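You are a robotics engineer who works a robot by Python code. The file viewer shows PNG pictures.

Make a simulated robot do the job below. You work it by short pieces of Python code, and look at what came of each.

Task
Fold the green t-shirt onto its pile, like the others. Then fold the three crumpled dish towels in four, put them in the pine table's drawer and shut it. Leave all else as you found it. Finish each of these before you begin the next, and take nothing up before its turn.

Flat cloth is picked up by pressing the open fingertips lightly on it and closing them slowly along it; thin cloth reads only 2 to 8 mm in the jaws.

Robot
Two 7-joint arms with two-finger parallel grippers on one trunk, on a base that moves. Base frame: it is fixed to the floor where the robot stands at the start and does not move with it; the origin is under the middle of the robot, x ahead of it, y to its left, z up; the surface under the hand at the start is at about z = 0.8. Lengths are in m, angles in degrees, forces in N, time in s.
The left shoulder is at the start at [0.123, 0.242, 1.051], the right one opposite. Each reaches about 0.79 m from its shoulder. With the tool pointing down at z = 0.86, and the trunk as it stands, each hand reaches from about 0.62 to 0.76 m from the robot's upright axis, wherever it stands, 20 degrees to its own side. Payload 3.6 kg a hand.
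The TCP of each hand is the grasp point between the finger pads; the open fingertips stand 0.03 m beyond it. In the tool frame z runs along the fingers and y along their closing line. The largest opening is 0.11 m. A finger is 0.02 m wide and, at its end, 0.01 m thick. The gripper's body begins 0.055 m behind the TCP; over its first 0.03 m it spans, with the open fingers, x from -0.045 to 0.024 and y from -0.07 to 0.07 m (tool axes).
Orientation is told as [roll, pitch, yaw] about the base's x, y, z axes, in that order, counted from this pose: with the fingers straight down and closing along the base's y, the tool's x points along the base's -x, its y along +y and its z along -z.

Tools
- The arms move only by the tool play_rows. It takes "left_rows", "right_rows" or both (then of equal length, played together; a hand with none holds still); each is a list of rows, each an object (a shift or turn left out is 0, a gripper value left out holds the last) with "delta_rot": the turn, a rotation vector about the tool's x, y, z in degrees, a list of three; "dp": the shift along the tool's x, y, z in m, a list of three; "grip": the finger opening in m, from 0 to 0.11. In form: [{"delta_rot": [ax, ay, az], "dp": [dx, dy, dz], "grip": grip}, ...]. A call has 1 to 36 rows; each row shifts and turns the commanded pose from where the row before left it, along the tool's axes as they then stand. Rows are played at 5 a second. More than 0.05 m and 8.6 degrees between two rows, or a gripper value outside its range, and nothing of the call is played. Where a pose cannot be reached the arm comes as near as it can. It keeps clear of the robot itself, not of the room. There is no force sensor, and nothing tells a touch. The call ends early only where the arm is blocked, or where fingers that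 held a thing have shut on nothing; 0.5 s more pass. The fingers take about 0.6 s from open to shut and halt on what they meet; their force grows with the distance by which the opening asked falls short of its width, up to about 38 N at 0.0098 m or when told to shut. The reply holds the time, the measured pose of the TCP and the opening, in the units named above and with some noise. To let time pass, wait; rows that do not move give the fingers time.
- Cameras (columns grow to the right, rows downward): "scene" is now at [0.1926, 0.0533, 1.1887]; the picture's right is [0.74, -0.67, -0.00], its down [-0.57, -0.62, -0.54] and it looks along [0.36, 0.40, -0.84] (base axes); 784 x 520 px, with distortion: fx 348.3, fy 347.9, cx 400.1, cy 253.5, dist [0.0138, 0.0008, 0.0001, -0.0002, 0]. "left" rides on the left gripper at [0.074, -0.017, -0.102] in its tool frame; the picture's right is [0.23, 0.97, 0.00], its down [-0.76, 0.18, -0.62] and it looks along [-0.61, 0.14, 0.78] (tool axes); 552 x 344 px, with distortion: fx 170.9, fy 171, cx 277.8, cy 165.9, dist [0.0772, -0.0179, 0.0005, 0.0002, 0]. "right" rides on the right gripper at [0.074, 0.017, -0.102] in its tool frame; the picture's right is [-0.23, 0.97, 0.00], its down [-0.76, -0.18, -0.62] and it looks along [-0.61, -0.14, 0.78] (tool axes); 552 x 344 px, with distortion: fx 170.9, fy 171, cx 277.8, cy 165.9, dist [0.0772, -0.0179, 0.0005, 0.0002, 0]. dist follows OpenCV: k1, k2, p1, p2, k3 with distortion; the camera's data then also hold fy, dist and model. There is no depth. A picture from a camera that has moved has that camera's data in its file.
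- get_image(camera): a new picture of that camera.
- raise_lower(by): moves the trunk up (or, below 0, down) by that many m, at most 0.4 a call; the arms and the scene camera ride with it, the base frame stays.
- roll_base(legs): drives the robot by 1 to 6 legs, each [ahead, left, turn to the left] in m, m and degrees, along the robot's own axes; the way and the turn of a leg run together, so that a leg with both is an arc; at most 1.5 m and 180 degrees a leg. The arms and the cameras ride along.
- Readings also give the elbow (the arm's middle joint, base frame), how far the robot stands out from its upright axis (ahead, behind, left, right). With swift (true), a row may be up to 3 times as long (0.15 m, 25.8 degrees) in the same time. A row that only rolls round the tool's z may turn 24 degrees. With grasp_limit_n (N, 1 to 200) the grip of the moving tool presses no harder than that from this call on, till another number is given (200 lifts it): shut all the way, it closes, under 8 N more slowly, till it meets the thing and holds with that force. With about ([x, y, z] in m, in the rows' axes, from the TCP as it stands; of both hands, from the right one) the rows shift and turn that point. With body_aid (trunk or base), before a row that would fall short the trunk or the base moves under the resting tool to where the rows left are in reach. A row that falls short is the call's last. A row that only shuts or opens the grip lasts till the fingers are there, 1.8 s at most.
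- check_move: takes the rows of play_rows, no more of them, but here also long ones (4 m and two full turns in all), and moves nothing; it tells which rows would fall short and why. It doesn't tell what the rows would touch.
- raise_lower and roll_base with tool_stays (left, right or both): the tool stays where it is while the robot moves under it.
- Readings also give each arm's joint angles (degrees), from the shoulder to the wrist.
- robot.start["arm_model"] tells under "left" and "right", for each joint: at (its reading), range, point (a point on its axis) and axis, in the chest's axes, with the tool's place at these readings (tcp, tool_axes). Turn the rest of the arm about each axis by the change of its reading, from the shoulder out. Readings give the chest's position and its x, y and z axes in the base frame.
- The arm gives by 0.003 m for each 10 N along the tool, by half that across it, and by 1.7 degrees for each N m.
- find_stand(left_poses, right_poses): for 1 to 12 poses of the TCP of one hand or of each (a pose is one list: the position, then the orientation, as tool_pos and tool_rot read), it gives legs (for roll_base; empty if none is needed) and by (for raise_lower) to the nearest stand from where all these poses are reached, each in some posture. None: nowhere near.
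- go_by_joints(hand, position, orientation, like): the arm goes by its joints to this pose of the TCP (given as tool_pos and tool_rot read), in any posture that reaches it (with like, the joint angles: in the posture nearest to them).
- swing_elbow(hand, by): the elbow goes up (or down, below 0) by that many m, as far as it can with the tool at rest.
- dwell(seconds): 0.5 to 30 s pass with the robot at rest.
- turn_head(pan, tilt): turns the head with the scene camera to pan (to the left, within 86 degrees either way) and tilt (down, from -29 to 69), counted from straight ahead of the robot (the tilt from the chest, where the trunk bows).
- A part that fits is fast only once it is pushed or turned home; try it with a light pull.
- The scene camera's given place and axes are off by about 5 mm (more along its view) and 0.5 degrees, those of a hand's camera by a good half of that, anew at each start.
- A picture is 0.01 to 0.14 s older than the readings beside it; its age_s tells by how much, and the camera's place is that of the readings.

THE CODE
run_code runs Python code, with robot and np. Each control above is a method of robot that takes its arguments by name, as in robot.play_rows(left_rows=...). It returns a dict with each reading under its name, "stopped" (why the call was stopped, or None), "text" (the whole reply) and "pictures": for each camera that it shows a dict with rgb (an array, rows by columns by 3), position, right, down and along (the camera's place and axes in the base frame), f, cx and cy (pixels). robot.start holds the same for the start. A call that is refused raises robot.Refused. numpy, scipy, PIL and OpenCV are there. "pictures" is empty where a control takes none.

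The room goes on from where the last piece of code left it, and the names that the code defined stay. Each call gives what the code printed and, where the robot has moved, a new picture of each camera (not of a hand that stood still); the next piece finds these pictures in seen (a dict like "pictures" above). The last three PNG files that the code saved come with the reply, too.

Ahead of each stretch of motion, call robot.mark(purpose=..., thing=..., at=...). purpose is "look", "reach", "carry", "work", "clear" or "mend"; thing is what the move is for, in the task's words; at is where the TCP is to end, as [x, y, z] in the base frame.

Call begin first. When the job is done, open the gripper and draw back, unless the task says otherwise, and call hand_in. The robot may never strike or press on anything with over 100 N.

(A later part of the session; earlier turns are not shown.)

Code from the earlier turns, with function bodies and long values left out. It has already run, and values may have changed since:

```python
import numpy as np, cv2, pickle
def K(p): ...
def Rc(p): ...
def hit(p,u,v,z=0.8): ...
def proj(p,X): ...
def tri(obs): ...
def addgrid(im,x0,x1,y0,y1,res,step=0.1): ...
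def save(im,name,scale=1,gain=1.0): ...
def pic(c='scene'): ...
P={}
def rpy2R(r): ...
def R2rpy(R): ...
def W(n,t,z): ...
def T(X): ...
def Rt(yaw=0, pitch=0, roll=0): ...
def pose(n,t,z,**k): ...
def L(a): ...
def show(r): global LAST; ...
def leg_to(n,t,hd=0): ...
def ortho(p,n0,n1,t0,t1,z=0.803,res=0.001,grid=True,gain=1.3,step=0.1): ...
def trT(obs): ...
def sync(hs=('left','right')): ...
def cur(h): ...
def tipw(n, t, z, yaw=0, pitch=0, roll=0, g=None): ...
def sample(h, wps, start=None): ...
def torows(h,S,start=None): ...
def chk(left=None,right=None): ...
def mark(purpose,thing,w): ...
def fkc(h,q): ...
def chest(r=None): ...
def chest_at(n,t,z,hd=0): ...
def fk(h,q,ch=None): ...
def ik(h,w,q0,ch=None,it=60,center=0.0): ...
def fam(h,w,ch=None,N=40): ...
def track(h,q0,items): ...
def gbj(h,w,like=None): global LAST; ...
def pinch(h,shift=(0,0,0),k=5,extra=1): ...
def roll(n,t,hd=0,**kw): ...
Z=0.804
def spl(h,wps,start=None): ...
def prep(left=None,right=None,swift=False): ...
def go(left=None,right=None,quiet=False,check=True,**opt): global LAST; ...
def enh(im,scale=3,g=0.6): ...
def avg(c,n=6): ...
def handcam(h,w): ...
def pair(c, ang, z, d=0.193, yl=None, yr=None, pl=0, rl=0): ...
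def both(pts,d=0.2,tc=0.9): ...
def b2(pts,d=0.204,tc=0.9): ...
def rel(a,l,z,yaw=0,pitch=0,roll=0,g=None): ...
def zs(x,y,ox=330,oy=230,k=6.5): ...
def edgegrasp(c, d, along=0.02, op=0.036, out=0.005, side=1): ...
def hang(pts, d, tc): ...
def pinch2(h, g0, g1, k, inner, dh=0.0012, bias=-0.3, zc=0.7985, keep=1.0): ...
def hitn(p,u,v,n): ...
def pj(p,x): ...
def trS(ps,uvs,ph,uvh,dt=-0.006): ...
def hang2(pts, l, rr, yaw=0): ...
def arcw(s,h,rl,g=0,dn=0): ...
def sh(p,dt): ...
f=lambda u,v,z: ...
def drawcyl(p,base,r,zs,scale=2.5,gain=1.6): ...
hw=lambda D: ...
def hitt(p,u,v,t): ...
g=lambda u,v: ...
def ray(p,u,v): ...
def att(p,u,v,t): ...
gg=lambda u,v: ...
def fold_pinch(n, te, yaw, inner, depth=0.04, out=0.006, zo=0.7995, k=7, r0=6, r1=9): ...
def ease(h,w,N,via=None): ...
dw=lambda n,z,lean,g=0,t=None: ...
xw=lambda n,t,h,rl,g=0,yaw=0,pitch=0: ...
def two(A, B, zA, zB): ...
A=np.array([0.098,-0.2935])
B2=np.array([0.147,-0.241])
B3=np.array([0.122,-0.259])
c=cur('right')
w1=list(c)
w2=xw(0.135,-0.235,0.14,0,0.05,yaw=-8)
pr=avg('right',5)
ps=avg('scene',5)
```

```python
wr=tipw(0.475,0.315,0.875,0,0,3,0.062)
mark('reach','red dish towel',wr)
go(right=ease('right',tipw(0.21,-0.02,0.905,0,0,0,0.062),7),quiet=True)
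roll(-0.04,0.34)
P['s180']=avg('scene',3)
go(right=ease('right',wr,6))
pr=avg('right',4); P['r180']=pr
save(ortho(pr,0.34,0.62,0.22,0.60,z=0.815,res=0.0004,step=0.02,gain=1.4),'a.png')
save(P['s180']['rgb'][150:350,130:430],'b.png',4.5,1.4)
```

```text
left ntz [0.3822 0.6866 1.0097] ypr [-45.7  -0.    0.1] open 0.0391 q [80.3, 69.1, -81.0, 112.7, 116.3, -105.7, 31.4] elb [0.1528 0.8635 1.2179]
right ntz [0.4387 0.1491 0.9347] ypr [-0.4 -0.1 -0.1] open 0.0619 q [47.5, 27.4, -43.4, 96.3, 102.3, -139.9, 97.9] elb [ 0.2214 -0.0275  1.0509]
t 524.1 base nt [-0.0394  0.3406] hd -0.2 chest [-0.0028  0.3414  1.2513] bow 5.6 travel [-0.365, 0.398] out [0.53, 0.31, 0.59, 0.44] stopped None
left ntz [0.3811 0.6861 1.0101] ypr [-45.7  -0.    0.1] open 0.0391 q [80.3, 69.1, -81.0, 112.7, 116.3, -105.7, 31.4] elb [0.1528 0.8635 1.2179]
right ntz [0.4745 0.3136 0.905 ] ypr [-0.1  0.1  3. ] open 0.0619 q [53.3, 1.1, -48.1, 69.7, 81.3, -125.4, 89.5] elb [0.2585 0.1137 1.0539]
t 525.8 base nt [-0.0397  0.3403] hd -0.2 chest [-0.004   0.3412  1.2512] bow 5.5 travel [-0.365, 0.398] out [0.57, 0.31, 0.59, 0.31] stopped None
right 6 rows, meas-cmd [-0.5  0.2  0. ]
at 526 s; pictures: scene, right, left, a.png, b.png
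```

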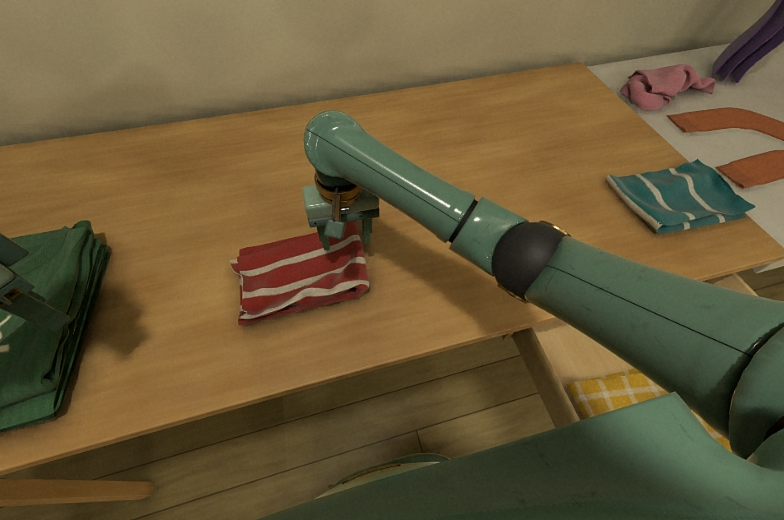

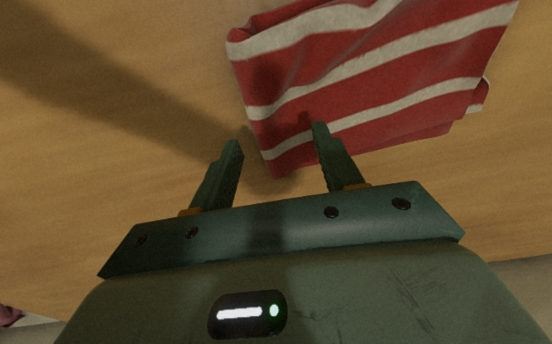

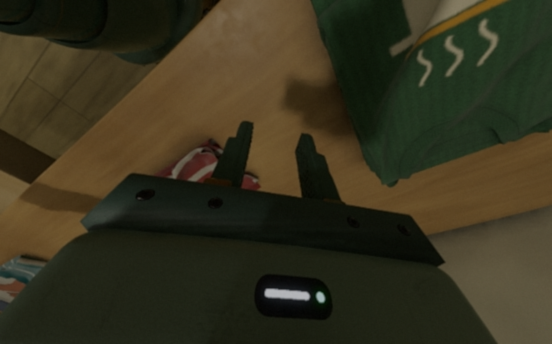

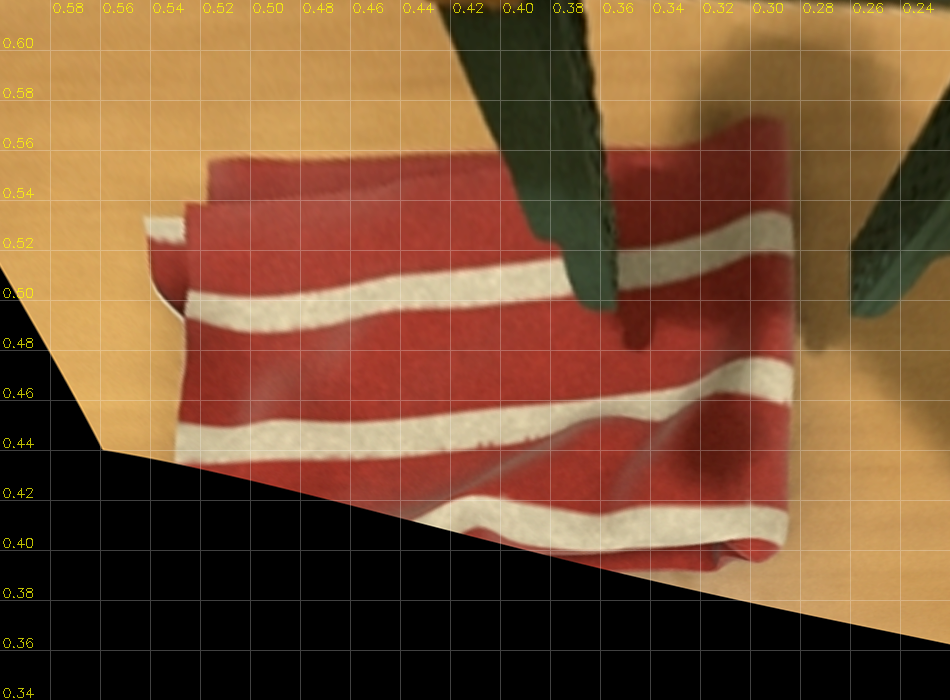

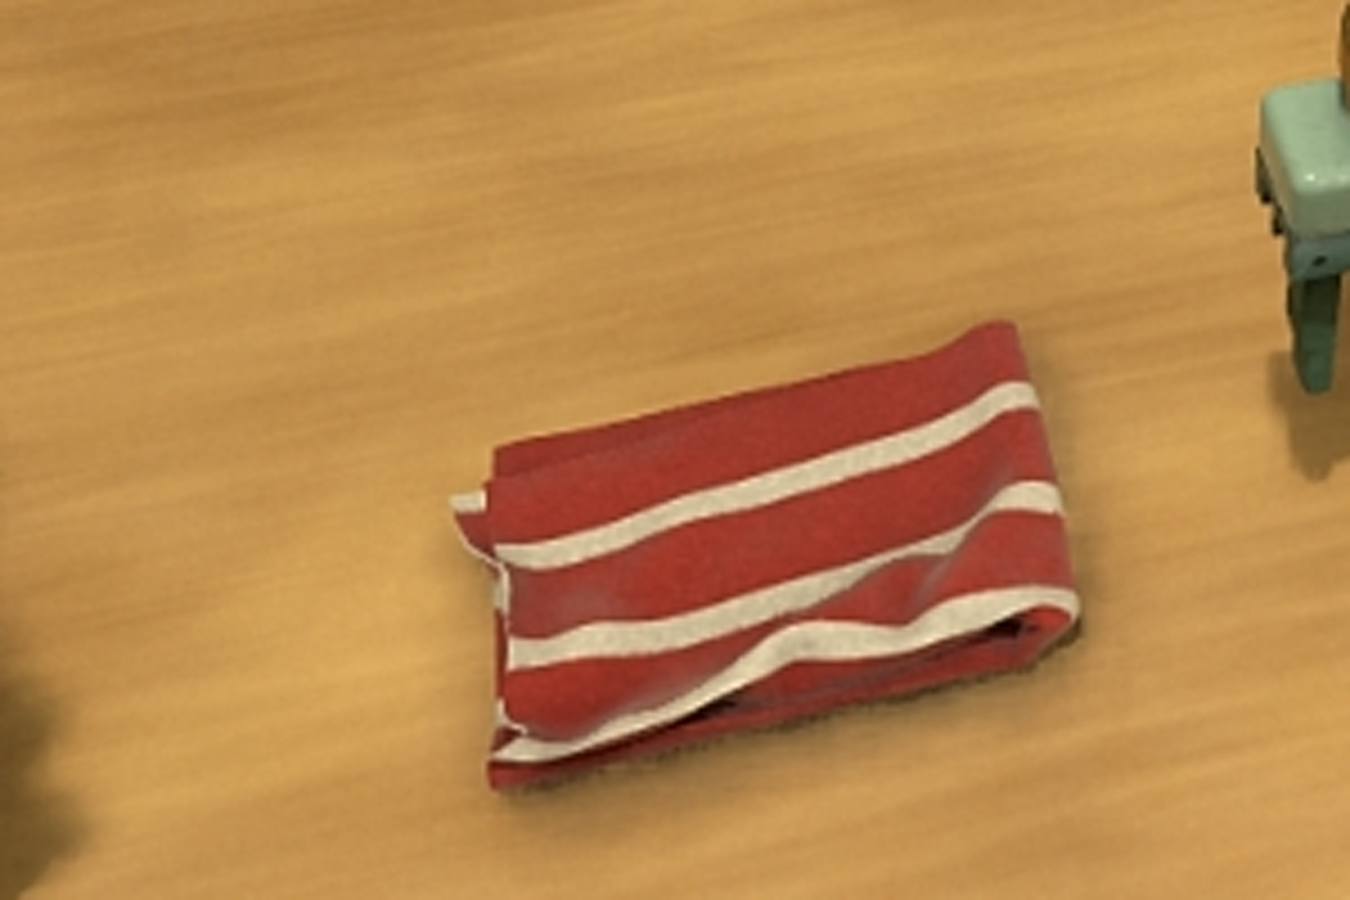

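```python
a,b,S=fold_pinch(0.479,0.284,0,+1,depth=0.054,out=0.006,k=8,r0=5,r1=8,zo=0.7995)
a=tipw(0.479,0.308,0.845,0,0,5,0.06)
mark('reach','red dish towel',b)
go(right=[(2,a),(3,b)])
P['r181a']=pic('right')
go(right=S)
P['r181']=avg('right',3); P['s181']=avg('scene',3)
save(np.hstack([P['r181a']['rgb'][0:240,150:400],P['r181']['rgb'][0:240,150:400]]),'b.png',3,1.4)
save(P['s181']['rgb'][200:350,210:410],'a.png',6,1.4)
```

```text
left ntz [0.3804 0.6865 1.0102] ypr [-45.6  -0.    0.1] open 0.0391 q [80.3, 69.1, -81.0, 112.7, 116.3, -105.7, 31.4] elb [0.1528 0.8635 1.2179]
right ntz [0.4783 0.3056 0.8358] ypr [-0.2  0.3  4.6] open 0.0588 q [50.0, 0.8, -49.3, 60.0, 70.3, -107.7, 74.9] elb [0.2468 0.1157 1.04  ]
t 527.3 base nt [-0.0397  0.3403] hd -0.2 chest [-0.0047  0.3414  1.2513] bow 5.5 travel [-0.365, 0.398] out [0.57, 0.31, 0.59, 0.31] stopped None
right 5 rows, meas-cmd [-0.7  0.2  3.4]
left ntz [0.3803 0.6862 1.0102] ypr [-45.6  -0.    0.2] open 0.0391 q [80.3, 69.1, -81.0, 112.7, 116.3, -105.7, 31.4] elb [0.1528 0.8635 1.2179]
right ntz [0.4794 0.3331 0.8357] ypr [-0.   0.3  8.2] open 0.0071 q [50.6, -2.1, -48.8, 56.6, 69.5, -103.2, 72.3] elb [0.2489 0.1317 1.0441]
t 529.5 base nt [-0.0397  0.3403] hd -0.2 chest [-0.0048  0.3411  1.2512] bow 5.5 travel [-0.365, 0.398] out [0.57, 0.31, 0.59, 0.3] stopped None
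right 9 rows, meas-cmd [ 0.4 -0.7  5.8]
at 529 s; pictures: scene, right, b.png, a.png
```

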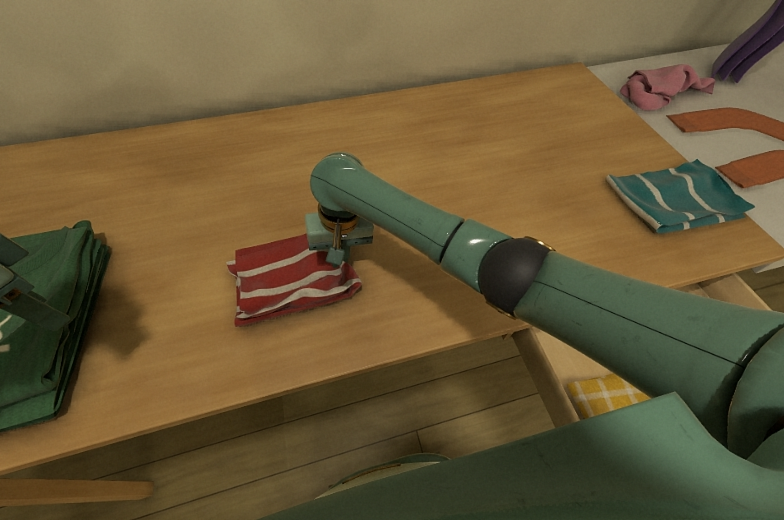

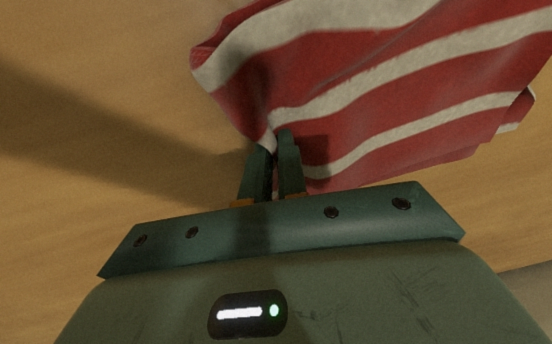

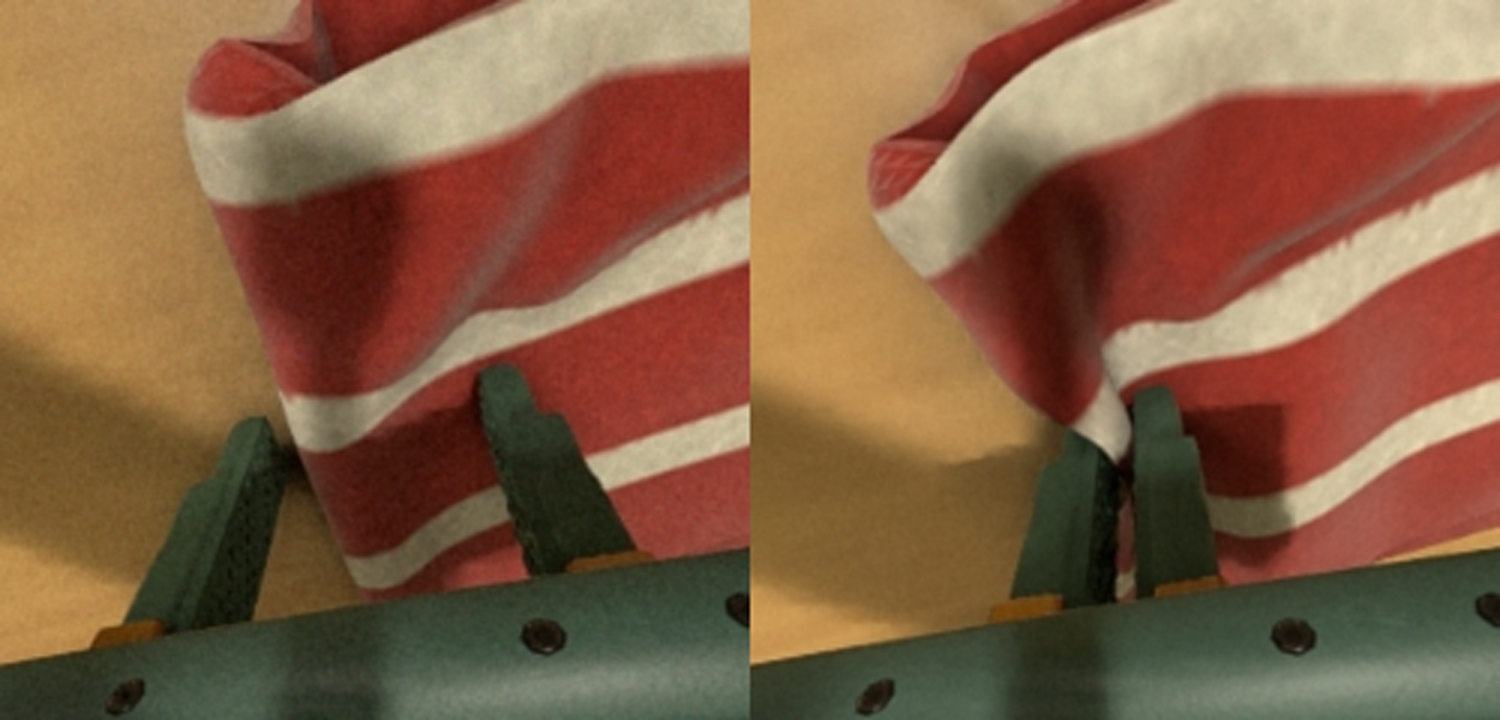

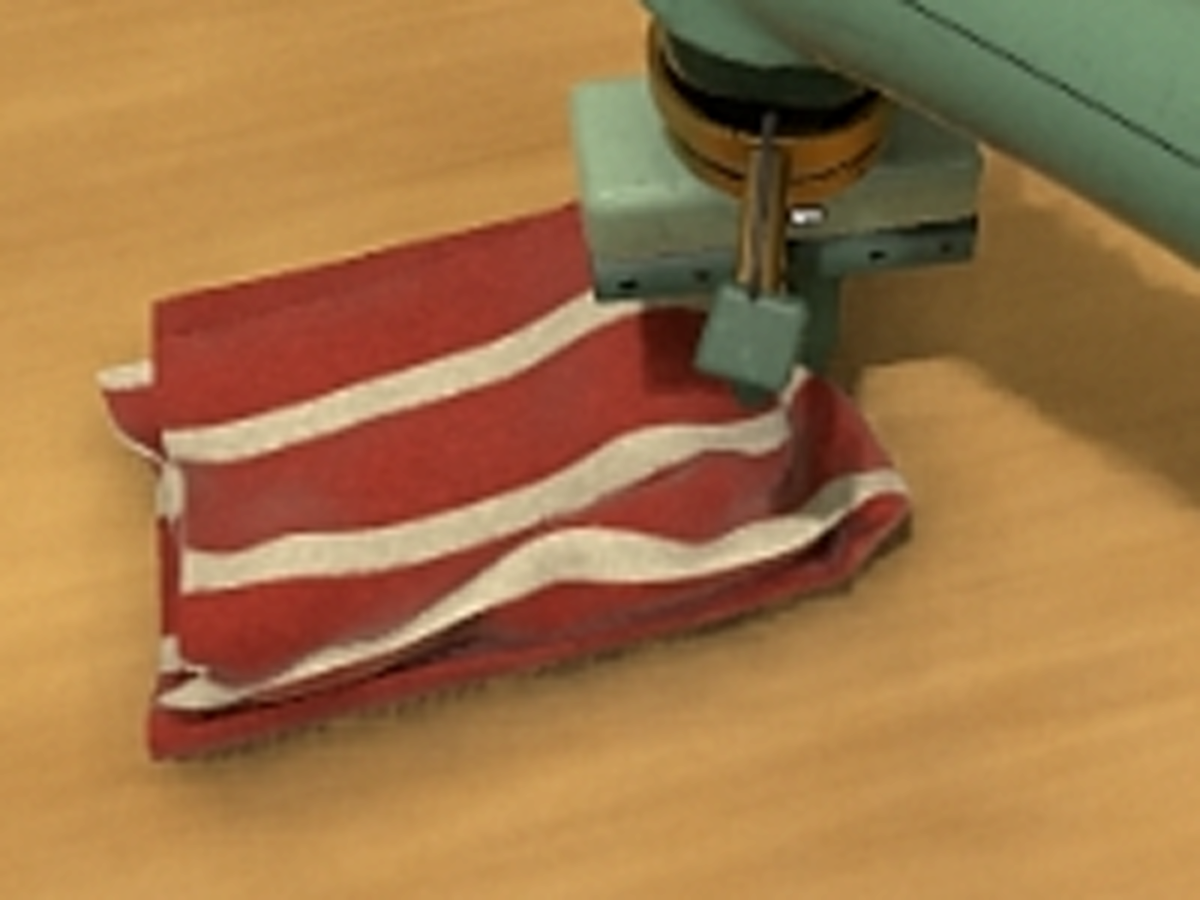

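```python
mark('carry','red dish towel',xw(0.048,-0.42,0.025,3))
wl=tipw(0.44,0.385,Z+0.245,0,0,0,0)
go(right=[(2,tipw(0.479,0.339,Z+0.025,0,0,8,0)),(3,tipw(0.477,0.36,Z+0.10,0,0,6,0)),(3,tipw(0.47,0.385,Z+0.18,0,0,3,0)),(4,wl)])
P['s182']=avg('scene',1);P['r182']=avg('right',1);P['l182']=avg('left',1)
save(P['s182']['rgb'][40:340,150:450],'a.png',3.3,1.3);save(P['l182']['rgb'],'b.png',2.5,2.0)
```

```text
left ntz [0.3812 0.6861 1.0099] ypr [-45.6  -0.    0.1] open 0.0391 q [80.2, 69.0, -81.0, 112.6, 116.2, -105.6, 31.3] elb [0.1525 0.8623 1.218 ]
right ntz [0.439  0.3847 1.0796] ypr [-0.1  0.2 -0.1] open 0.0036 q [80.9, -2.1, -65.3, 75.1, 122.8, -141.2, 124.8] elb [0.3184 0.1363 1.184 ]
t 532.3 base nt [-0.0397  0.3403] hd -0.2 chest [-0.0039  0.341   1.2518] bow 5.5 travel [-0.365, 0.398] out [0.54, 0.31, 0.59, 0.3] stopped None
right 12 rows, meas-cmd [-1.  -0.3  0.6]
at 532 s; pictures: scene, right, a.png, b.png
```

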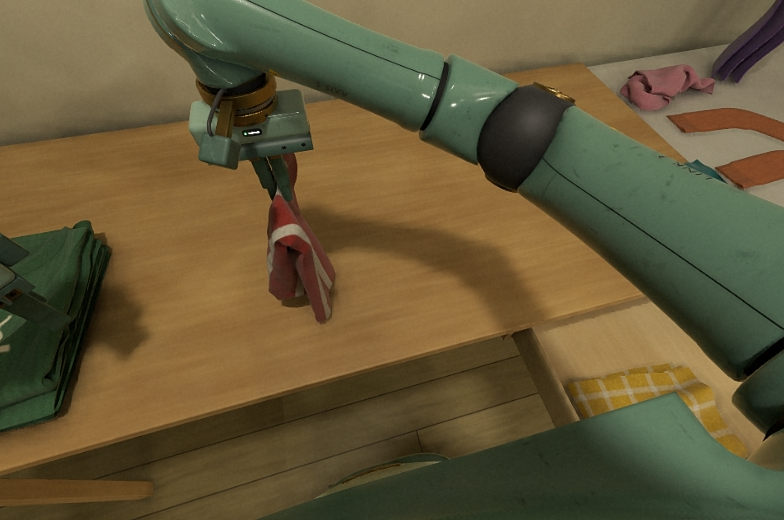

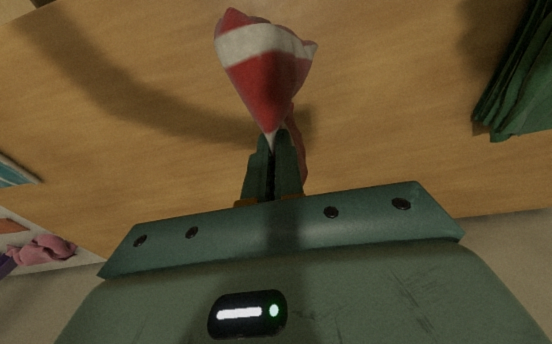

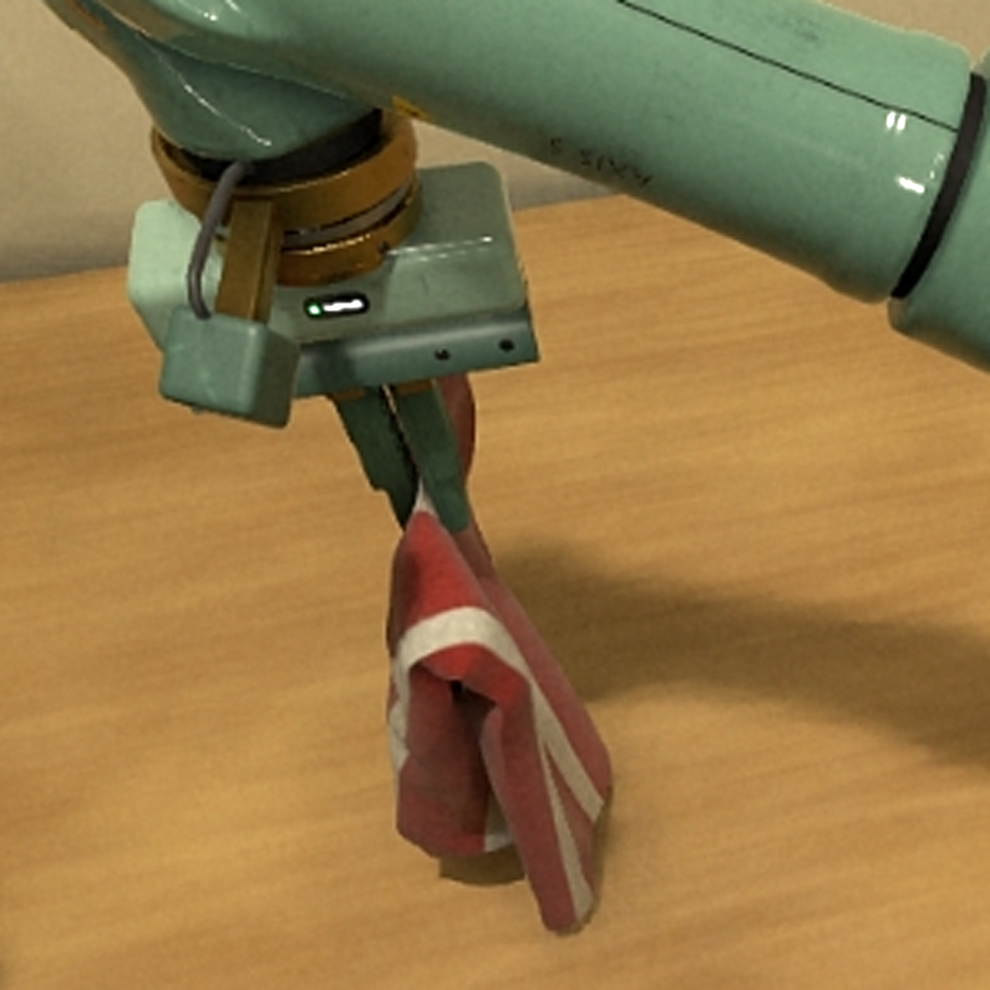

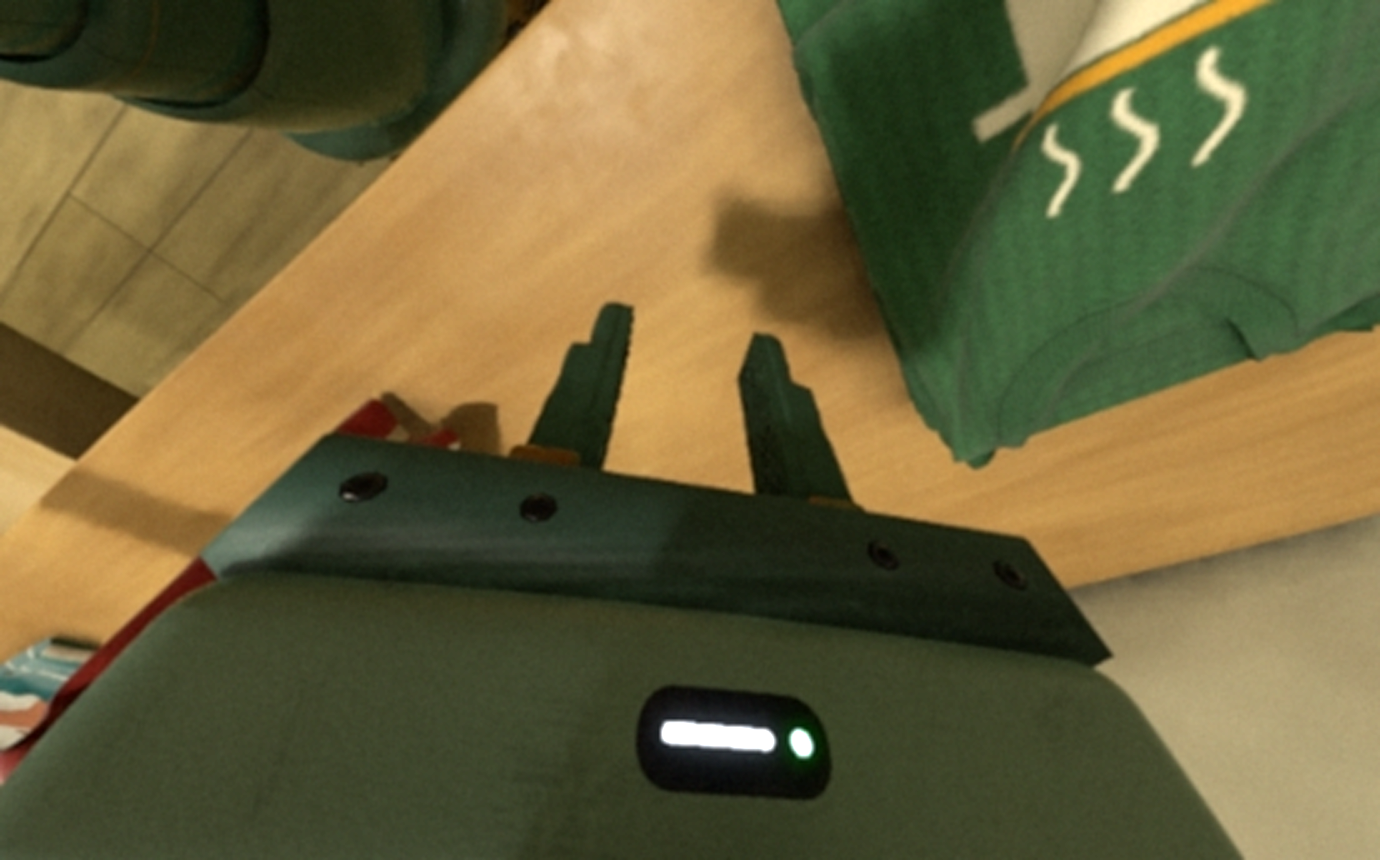

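```python
go(right=ease('right',tipw(0.285,0.105,1.06,0,0,0,0),12),quiet=True)
roll(-0.27,0.17)
P['s183']=avg('scene',1);P['r183']=avg('right',1)
save(P['s183']['rgb'][100:460,330:730],'a.png',3,1.4);save(P['r183']['rgb'],'b.png',2.5,1.4)
```

```text
left ntz [0.1506 0.5166 1.0104] ypr [-45.6  -0.    0.1] open 0.0391 q [80.2, 69.1, -81.0, 112.7, 116.2, -105.6, 31.3] elb [-0.0782  0.694   1.2181]
right ntz [ 0.0537 -0.0649  1.0901] ypr [-0.1  0.1  0.1] open 0.0036 q [76.9, 59.8, -62.1, 137.8, 140.7, -132.0, 124.2] elb [-0.0432 -0.3278  1.2062]
t 539.8 base nt [-0.2681  0.1732] hd -0.5 chest [-0.235   0.1714  1.2519] bow 5.5 travel [-0.365, 0.398] out [0.48, 0.3, 0.59, 0.57] stopped None
at 540 s; pictures: scene, right, left, a.png, b.png
```

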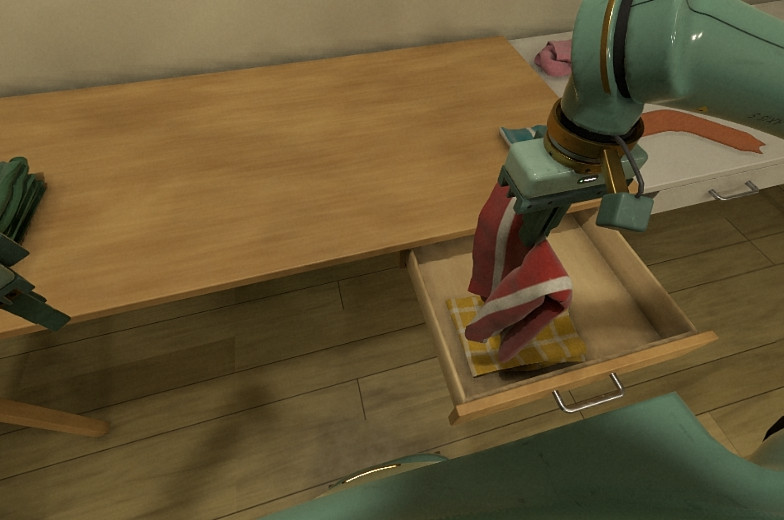

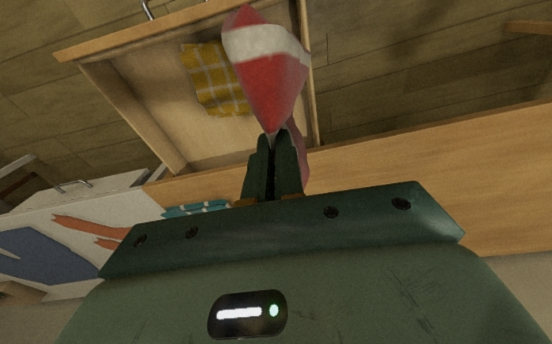

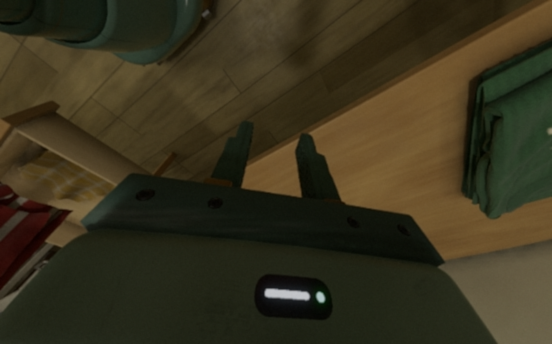

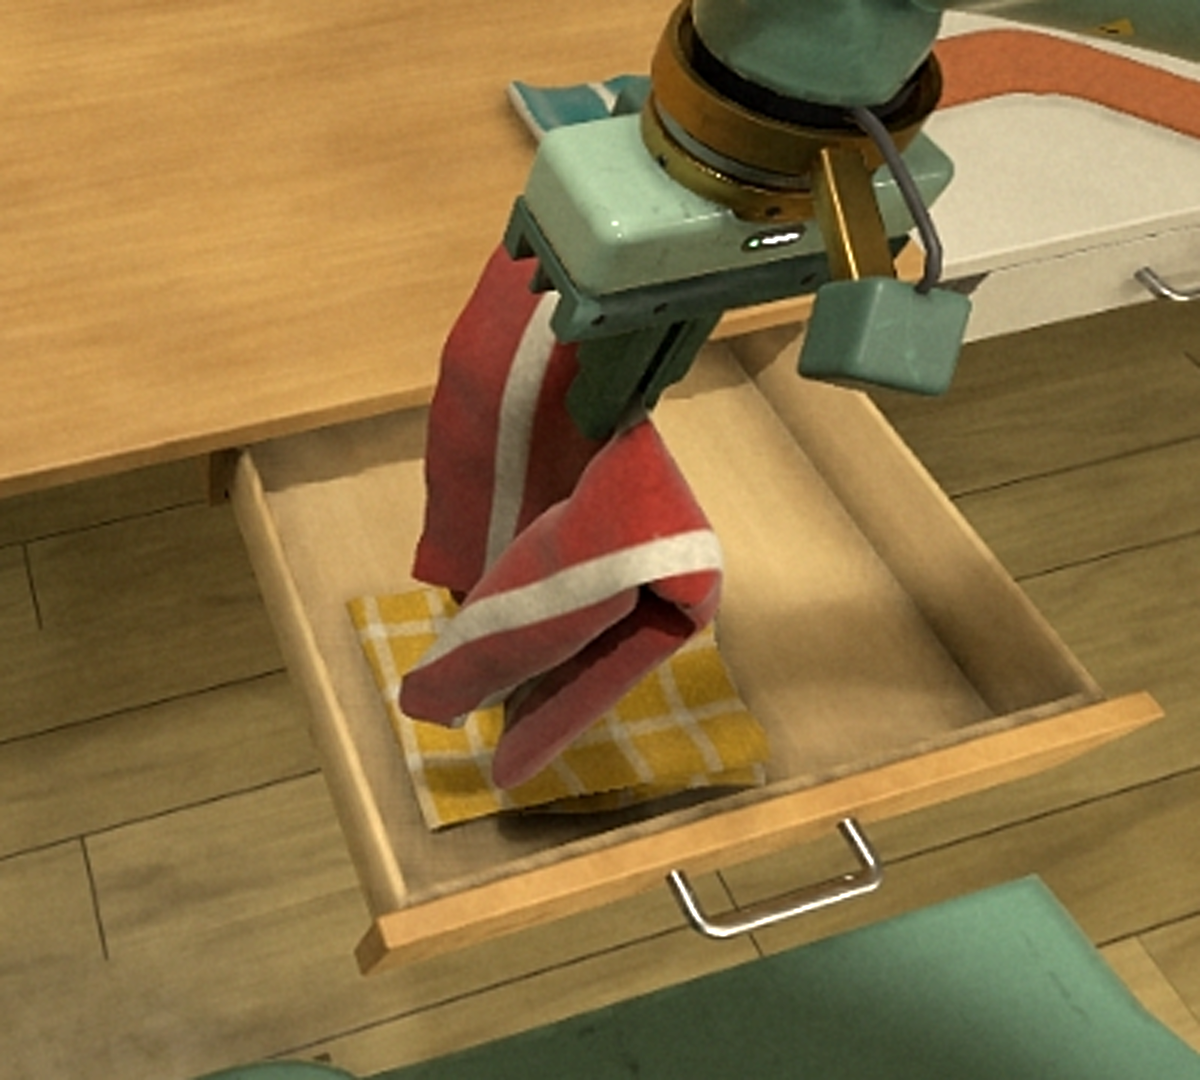

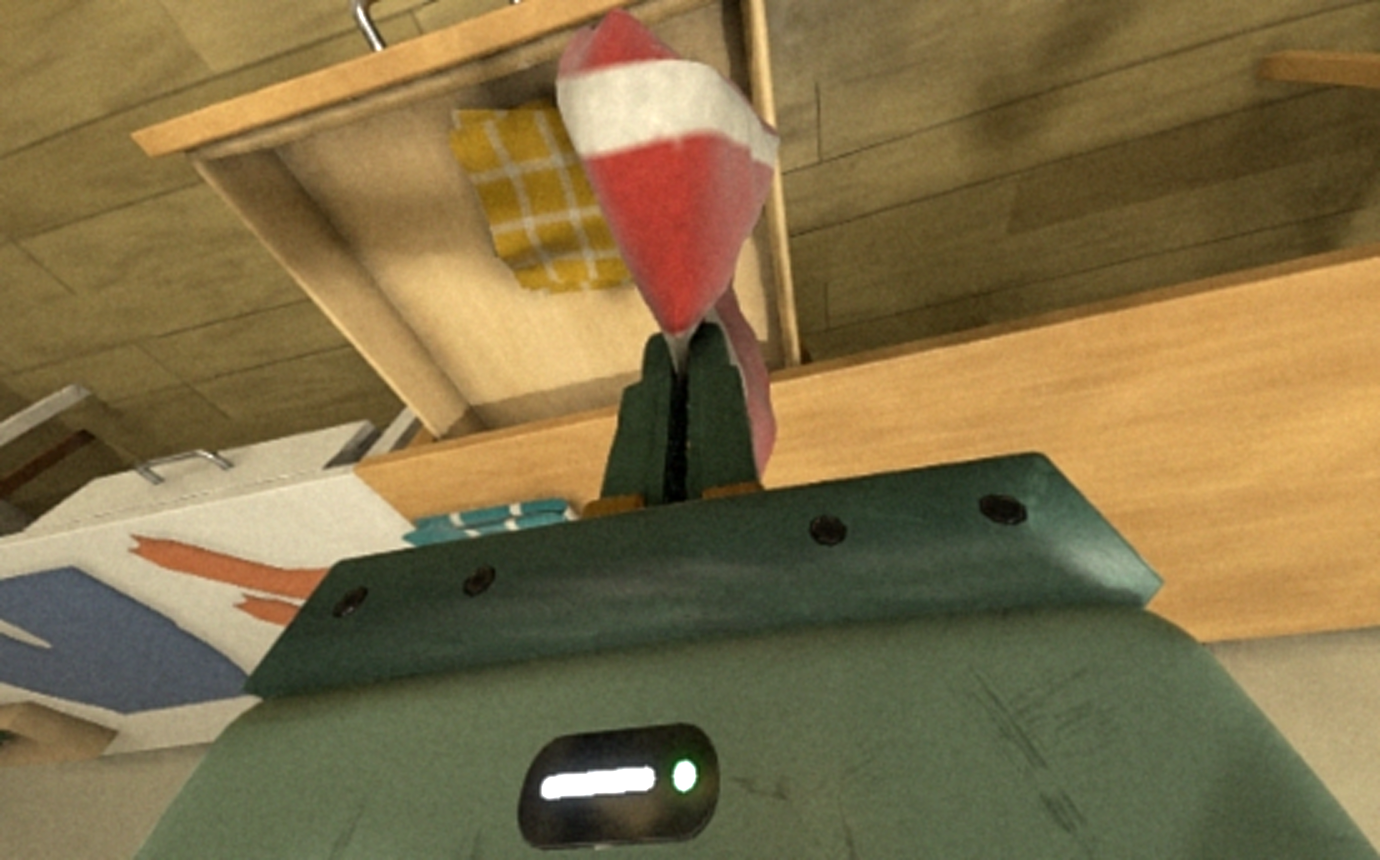

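```python
pr=P['r183']
print('floor corners',[np.round(T(hit(pr,u/2.5,v/2.5,0.681)),3) for u,v in [(275,149),(470,405)]],'panel top',[np.round(T(hit(pr,u/2.5,v/2.5,0.774)),3) for u,v in [(150,157),(133,135)]])
zw=lambda n,t,z,rl,g=0,yaw=0,pitch=0:tipw(n,t,z,yaw,pitch,rl,g)
n0=0.052
go(right=[(4,zw(n0,-0.07,0.975,0)),(2,zw(n0,-0.095,0.942,1)),(2,zw(n0,-0.15,0.929,5)),(2,zw(n0,-0.21,0.912,10)),(2,zw(n0,-0.265,0.88,15)),(2,zw(n0,-0.312,0.835,20))])
P['s184']=avg('scene',2);P['r184']=pic('right')
save(P['s184']['rgb'][200:440,400:740],'a.png',4,1.4);save(P['r184']['rgb'],'b.png',2.5,1.4)
```

```text
floor corners [array([-0.041, -0.464,  0.681]), array([ 0.283, -0.458,  0.681])] panel top [array([-0.052, -0.488,  0.774]), array([-0.067, -0.486,  0.774])]
left ntz [0.1512 0.5167 1.0103] ypr [-45.6  -0.    0.1] open 0.0391 q [80.1, 69.1, -81.0, 112.7, 116.2, -105.6, 31.3] elb [-0.0782  0.694   1.2181]
right ntz [ 0.0521 -0.3223  0.863 ] ypr [-0.1  0.1 20.1] open 0.0036 q [22.4, 85.0, -51.7, 90.4, 126.2, -65.7, 9.1] elb [-0.1861 -0.3794  1.2079]
t 544.6 base nt [-0.2679  0.1735] hd -0.5 chest [-0.2345  0.1717  1.252 ] bow 5.5 travel [-0.365, 0.398] out [0.48, 0.3, 0.59, 0.62] stopped None
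right 14 rows, meas-cmd [ 0.1 -0.  -0.2]
at 545 s; pictures: scene, right, a.png, b.png
```

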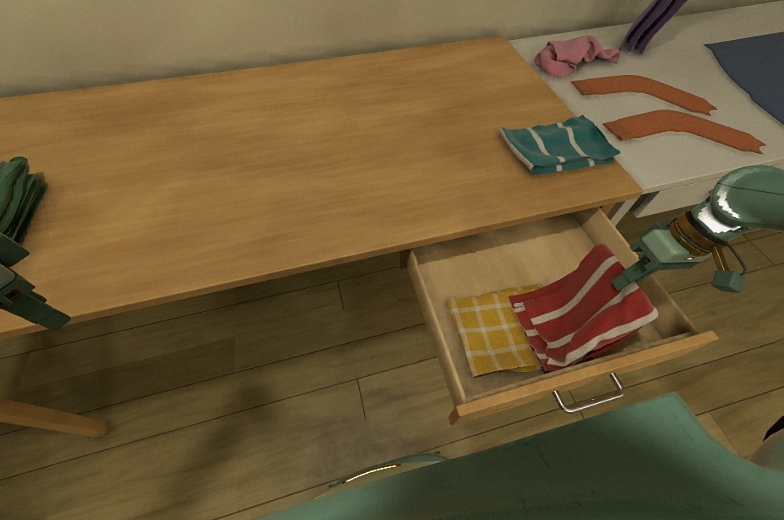

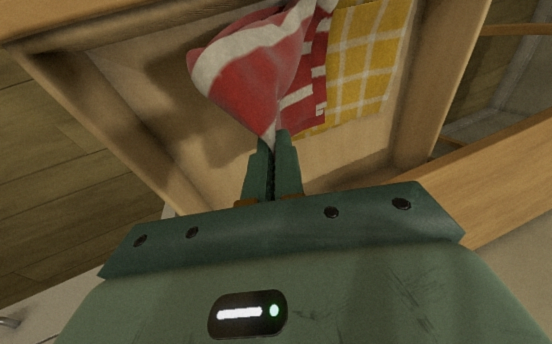

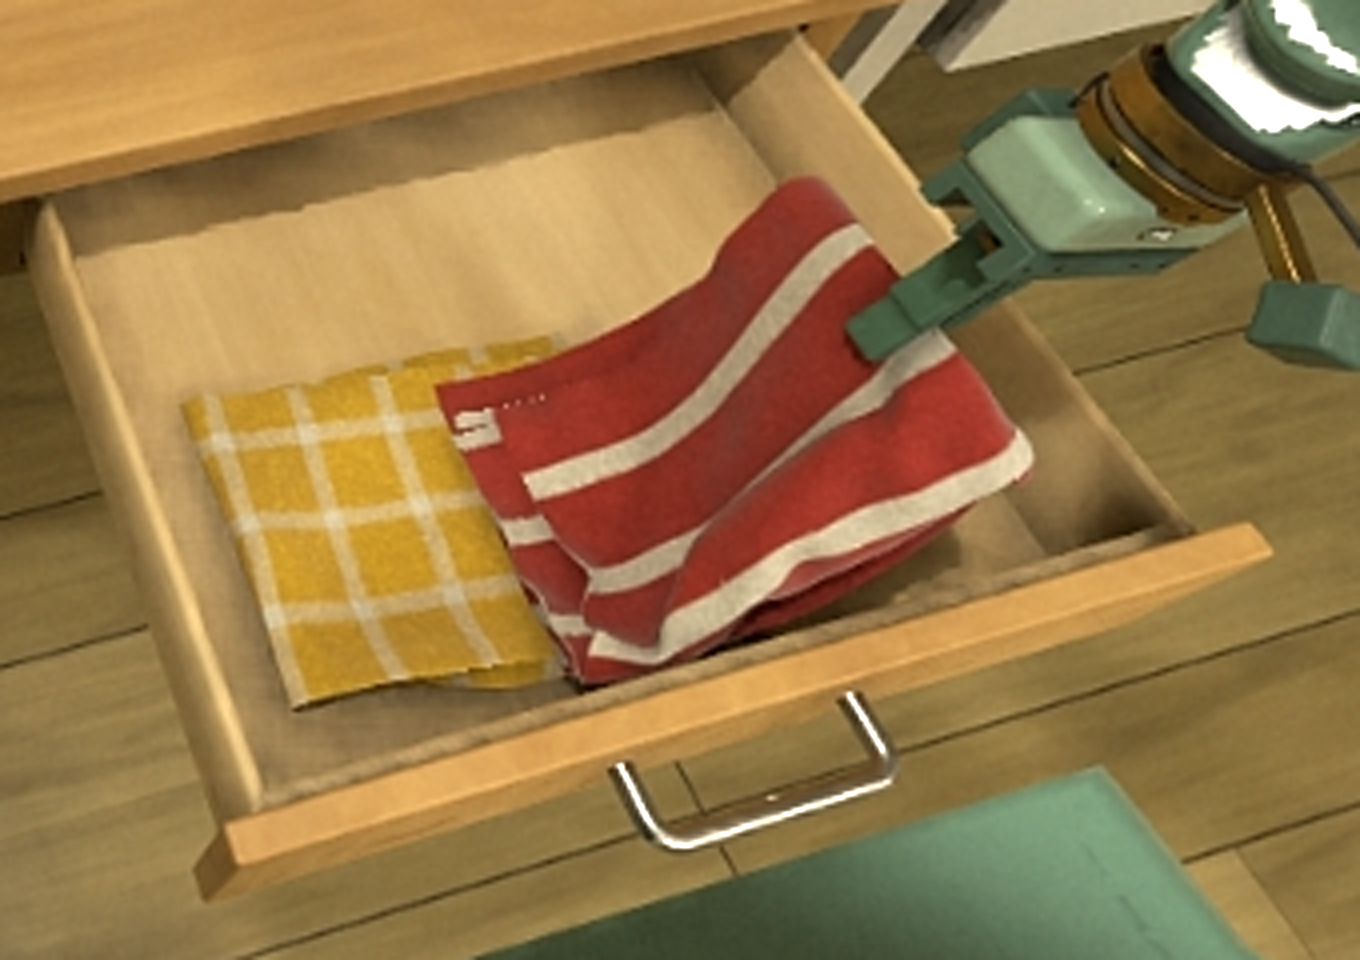

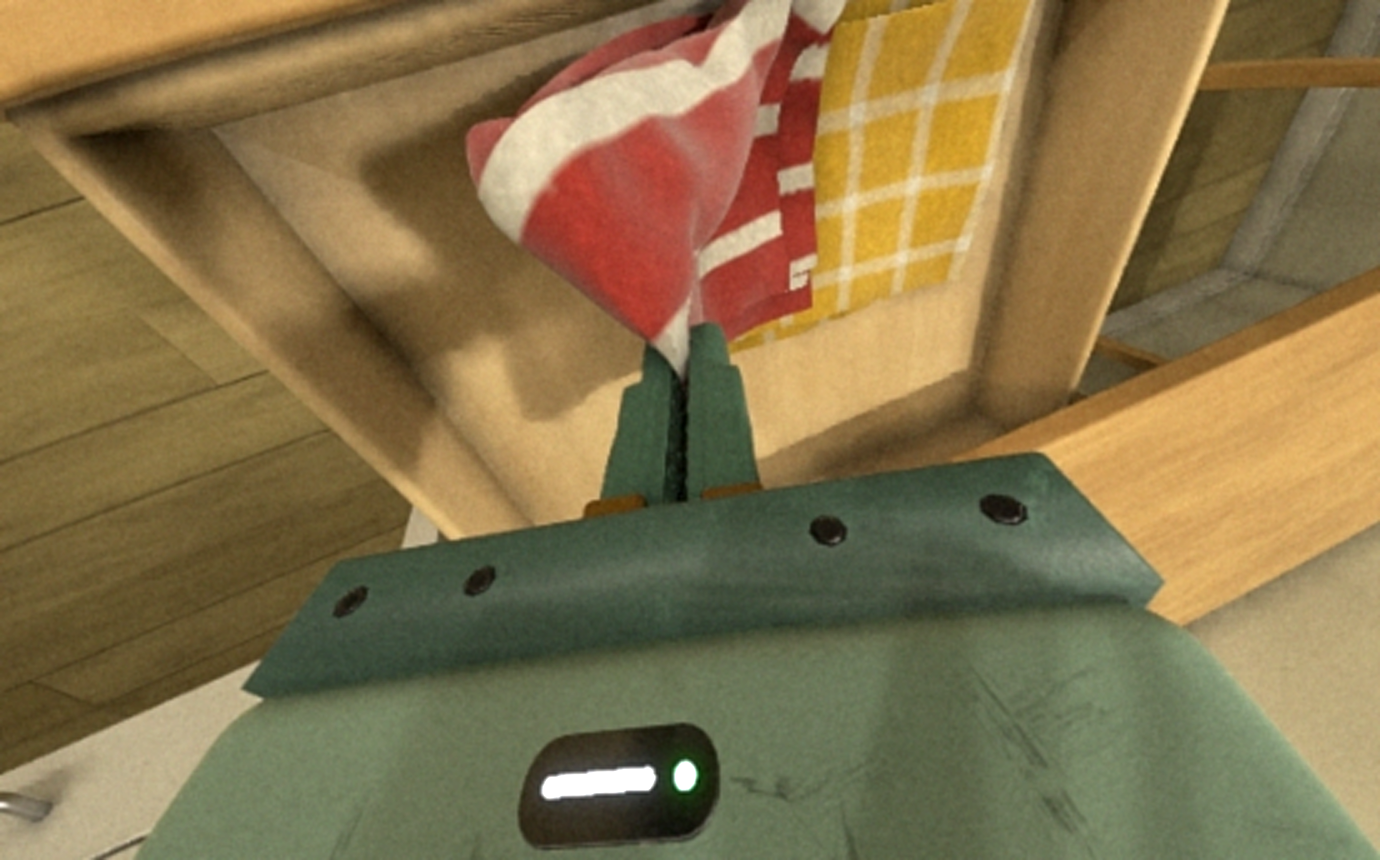

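```python
go(right=[(2,zw(n0,-0.35,0.785,20)),(2,zw(n0,-0.378,0.74,17)),(2,zw(n0,-0.392,0.714,13))],quiet=True)
P['s185a']=pic('scene')
w=zw(0.13,-0.36,0.90,0,0.055)
mark('clear','red dish towel',w)
go(right=[(3,zw(n0,-0.402,0.716,6,0.024)),(3,zw(n0,-0.408,0.79,2,0.03)),(4,w)])
pr=avg('right',4); ps=avg('scene',4); P['r185']=pr;P['s185']=ps
save(ps['rgb'][250:410,420:720],'a.png',4.5,1.5)
save(ortho(pr,-0.07,0.22,-0.48,-0.05,z=0.70,res=0.0004,step=0.05,gain=1.5),'b.png')
```

```text
left ntz [0.1511 0.5165 1.0104] ypr [-45.7  -0.    0.1] open 0.0391 q [80.1, 69.0, -81.0, 112.7, 116.2, -105.6, 31.3] elb [-0.0774  0.6938  1.218 ]
right ntz [ 0.1305 -0.3602  0.9304] ypr [ 0.2 -0.   0.1] open 0.0546 q [40.3, 77.6, -48.1, 88.7, 107.4, -92.3, 35.1] elb [-0.1507 -0.3708  1.1889]
t 549.3 base nt [-0.2679  0.1735] hd -0.5 chest [-0.2347  0.1715  1.252 ] bow 5.5 travel [-0.365, 0.398] out [0.48, 0.3, 0.59, 0.61] stopped None
right 10 rows, meas-cmd [ 0.5 -0.2  0.4]
at 549 s; pictures: scene, right, a.png, b.png
```

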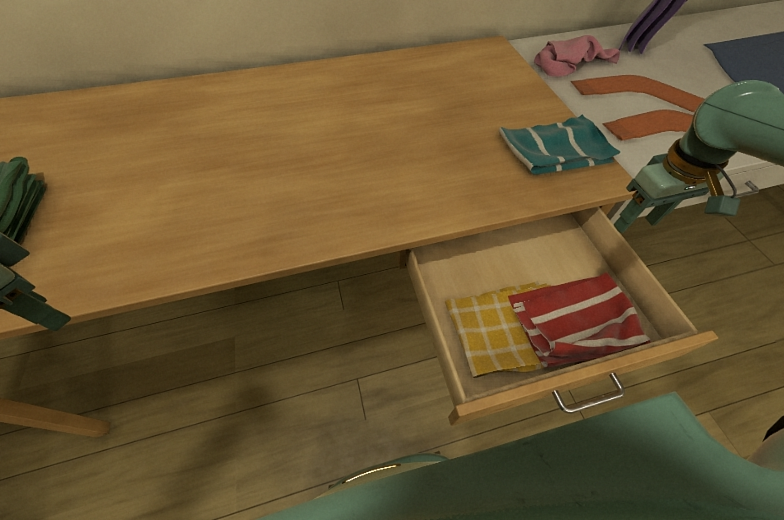

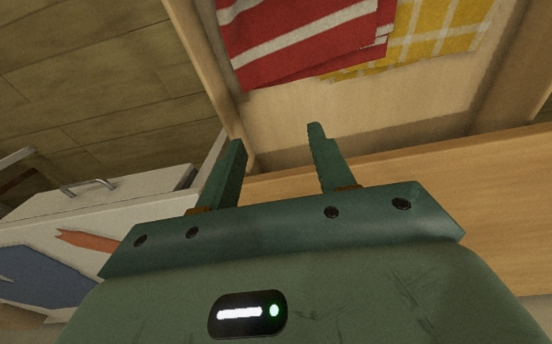

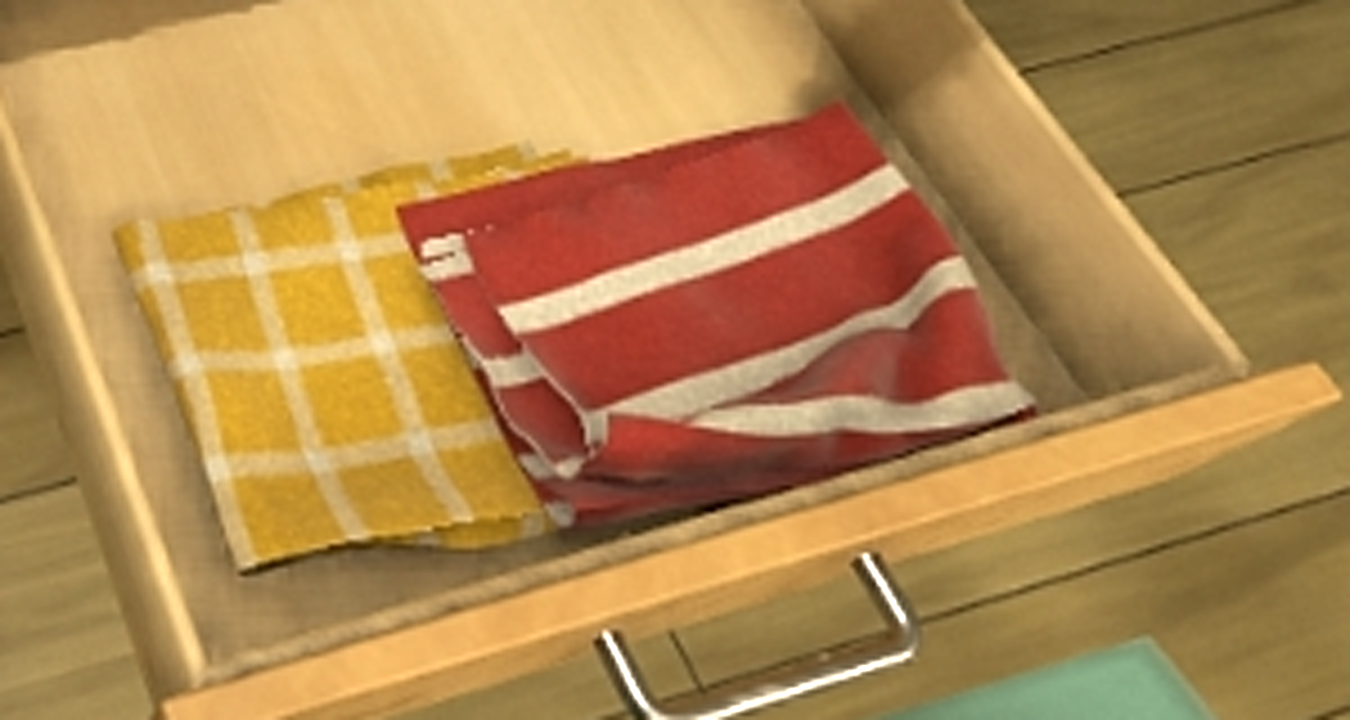

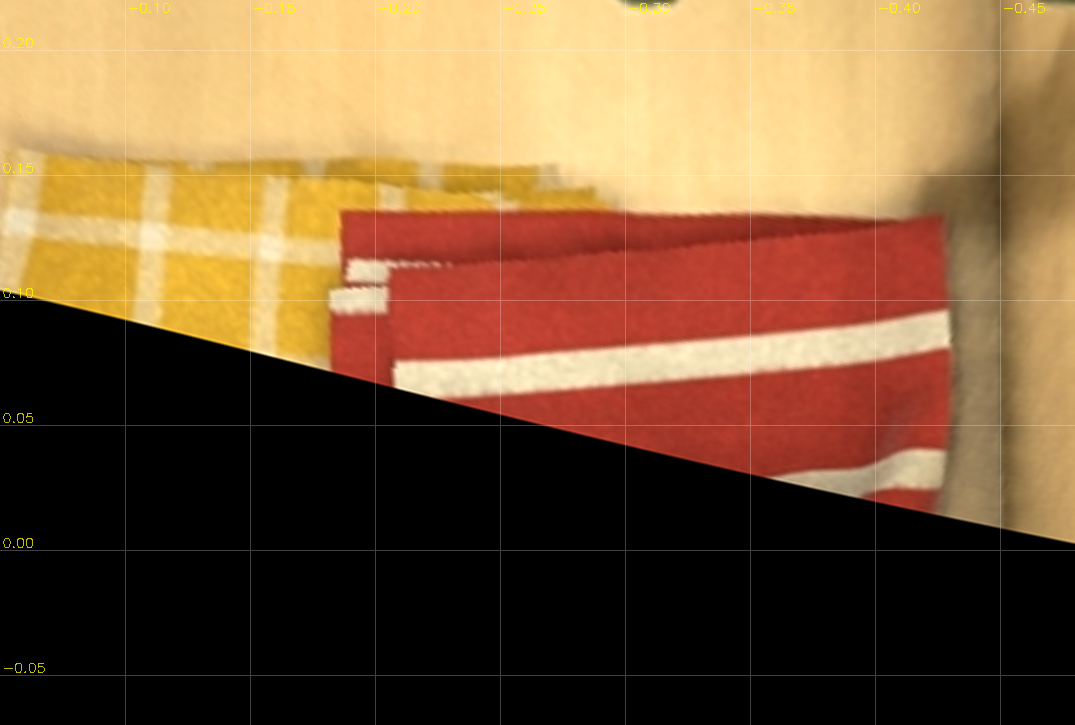

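```python
ps=avg('scene',10); pl=avg('left',8); P['s186']=ps
save(ps['rgb'][290:385,500:660],'a.png',8.5,1.7)
save(P['s185a']['rgb'][270:400,480:700],'b.png',6,1.6)
save(pl['rgb'][130:280,0:110],'c.png',7,2.5)
```

```text
at 549 s; pictures: a.png, b.png, c.png
```

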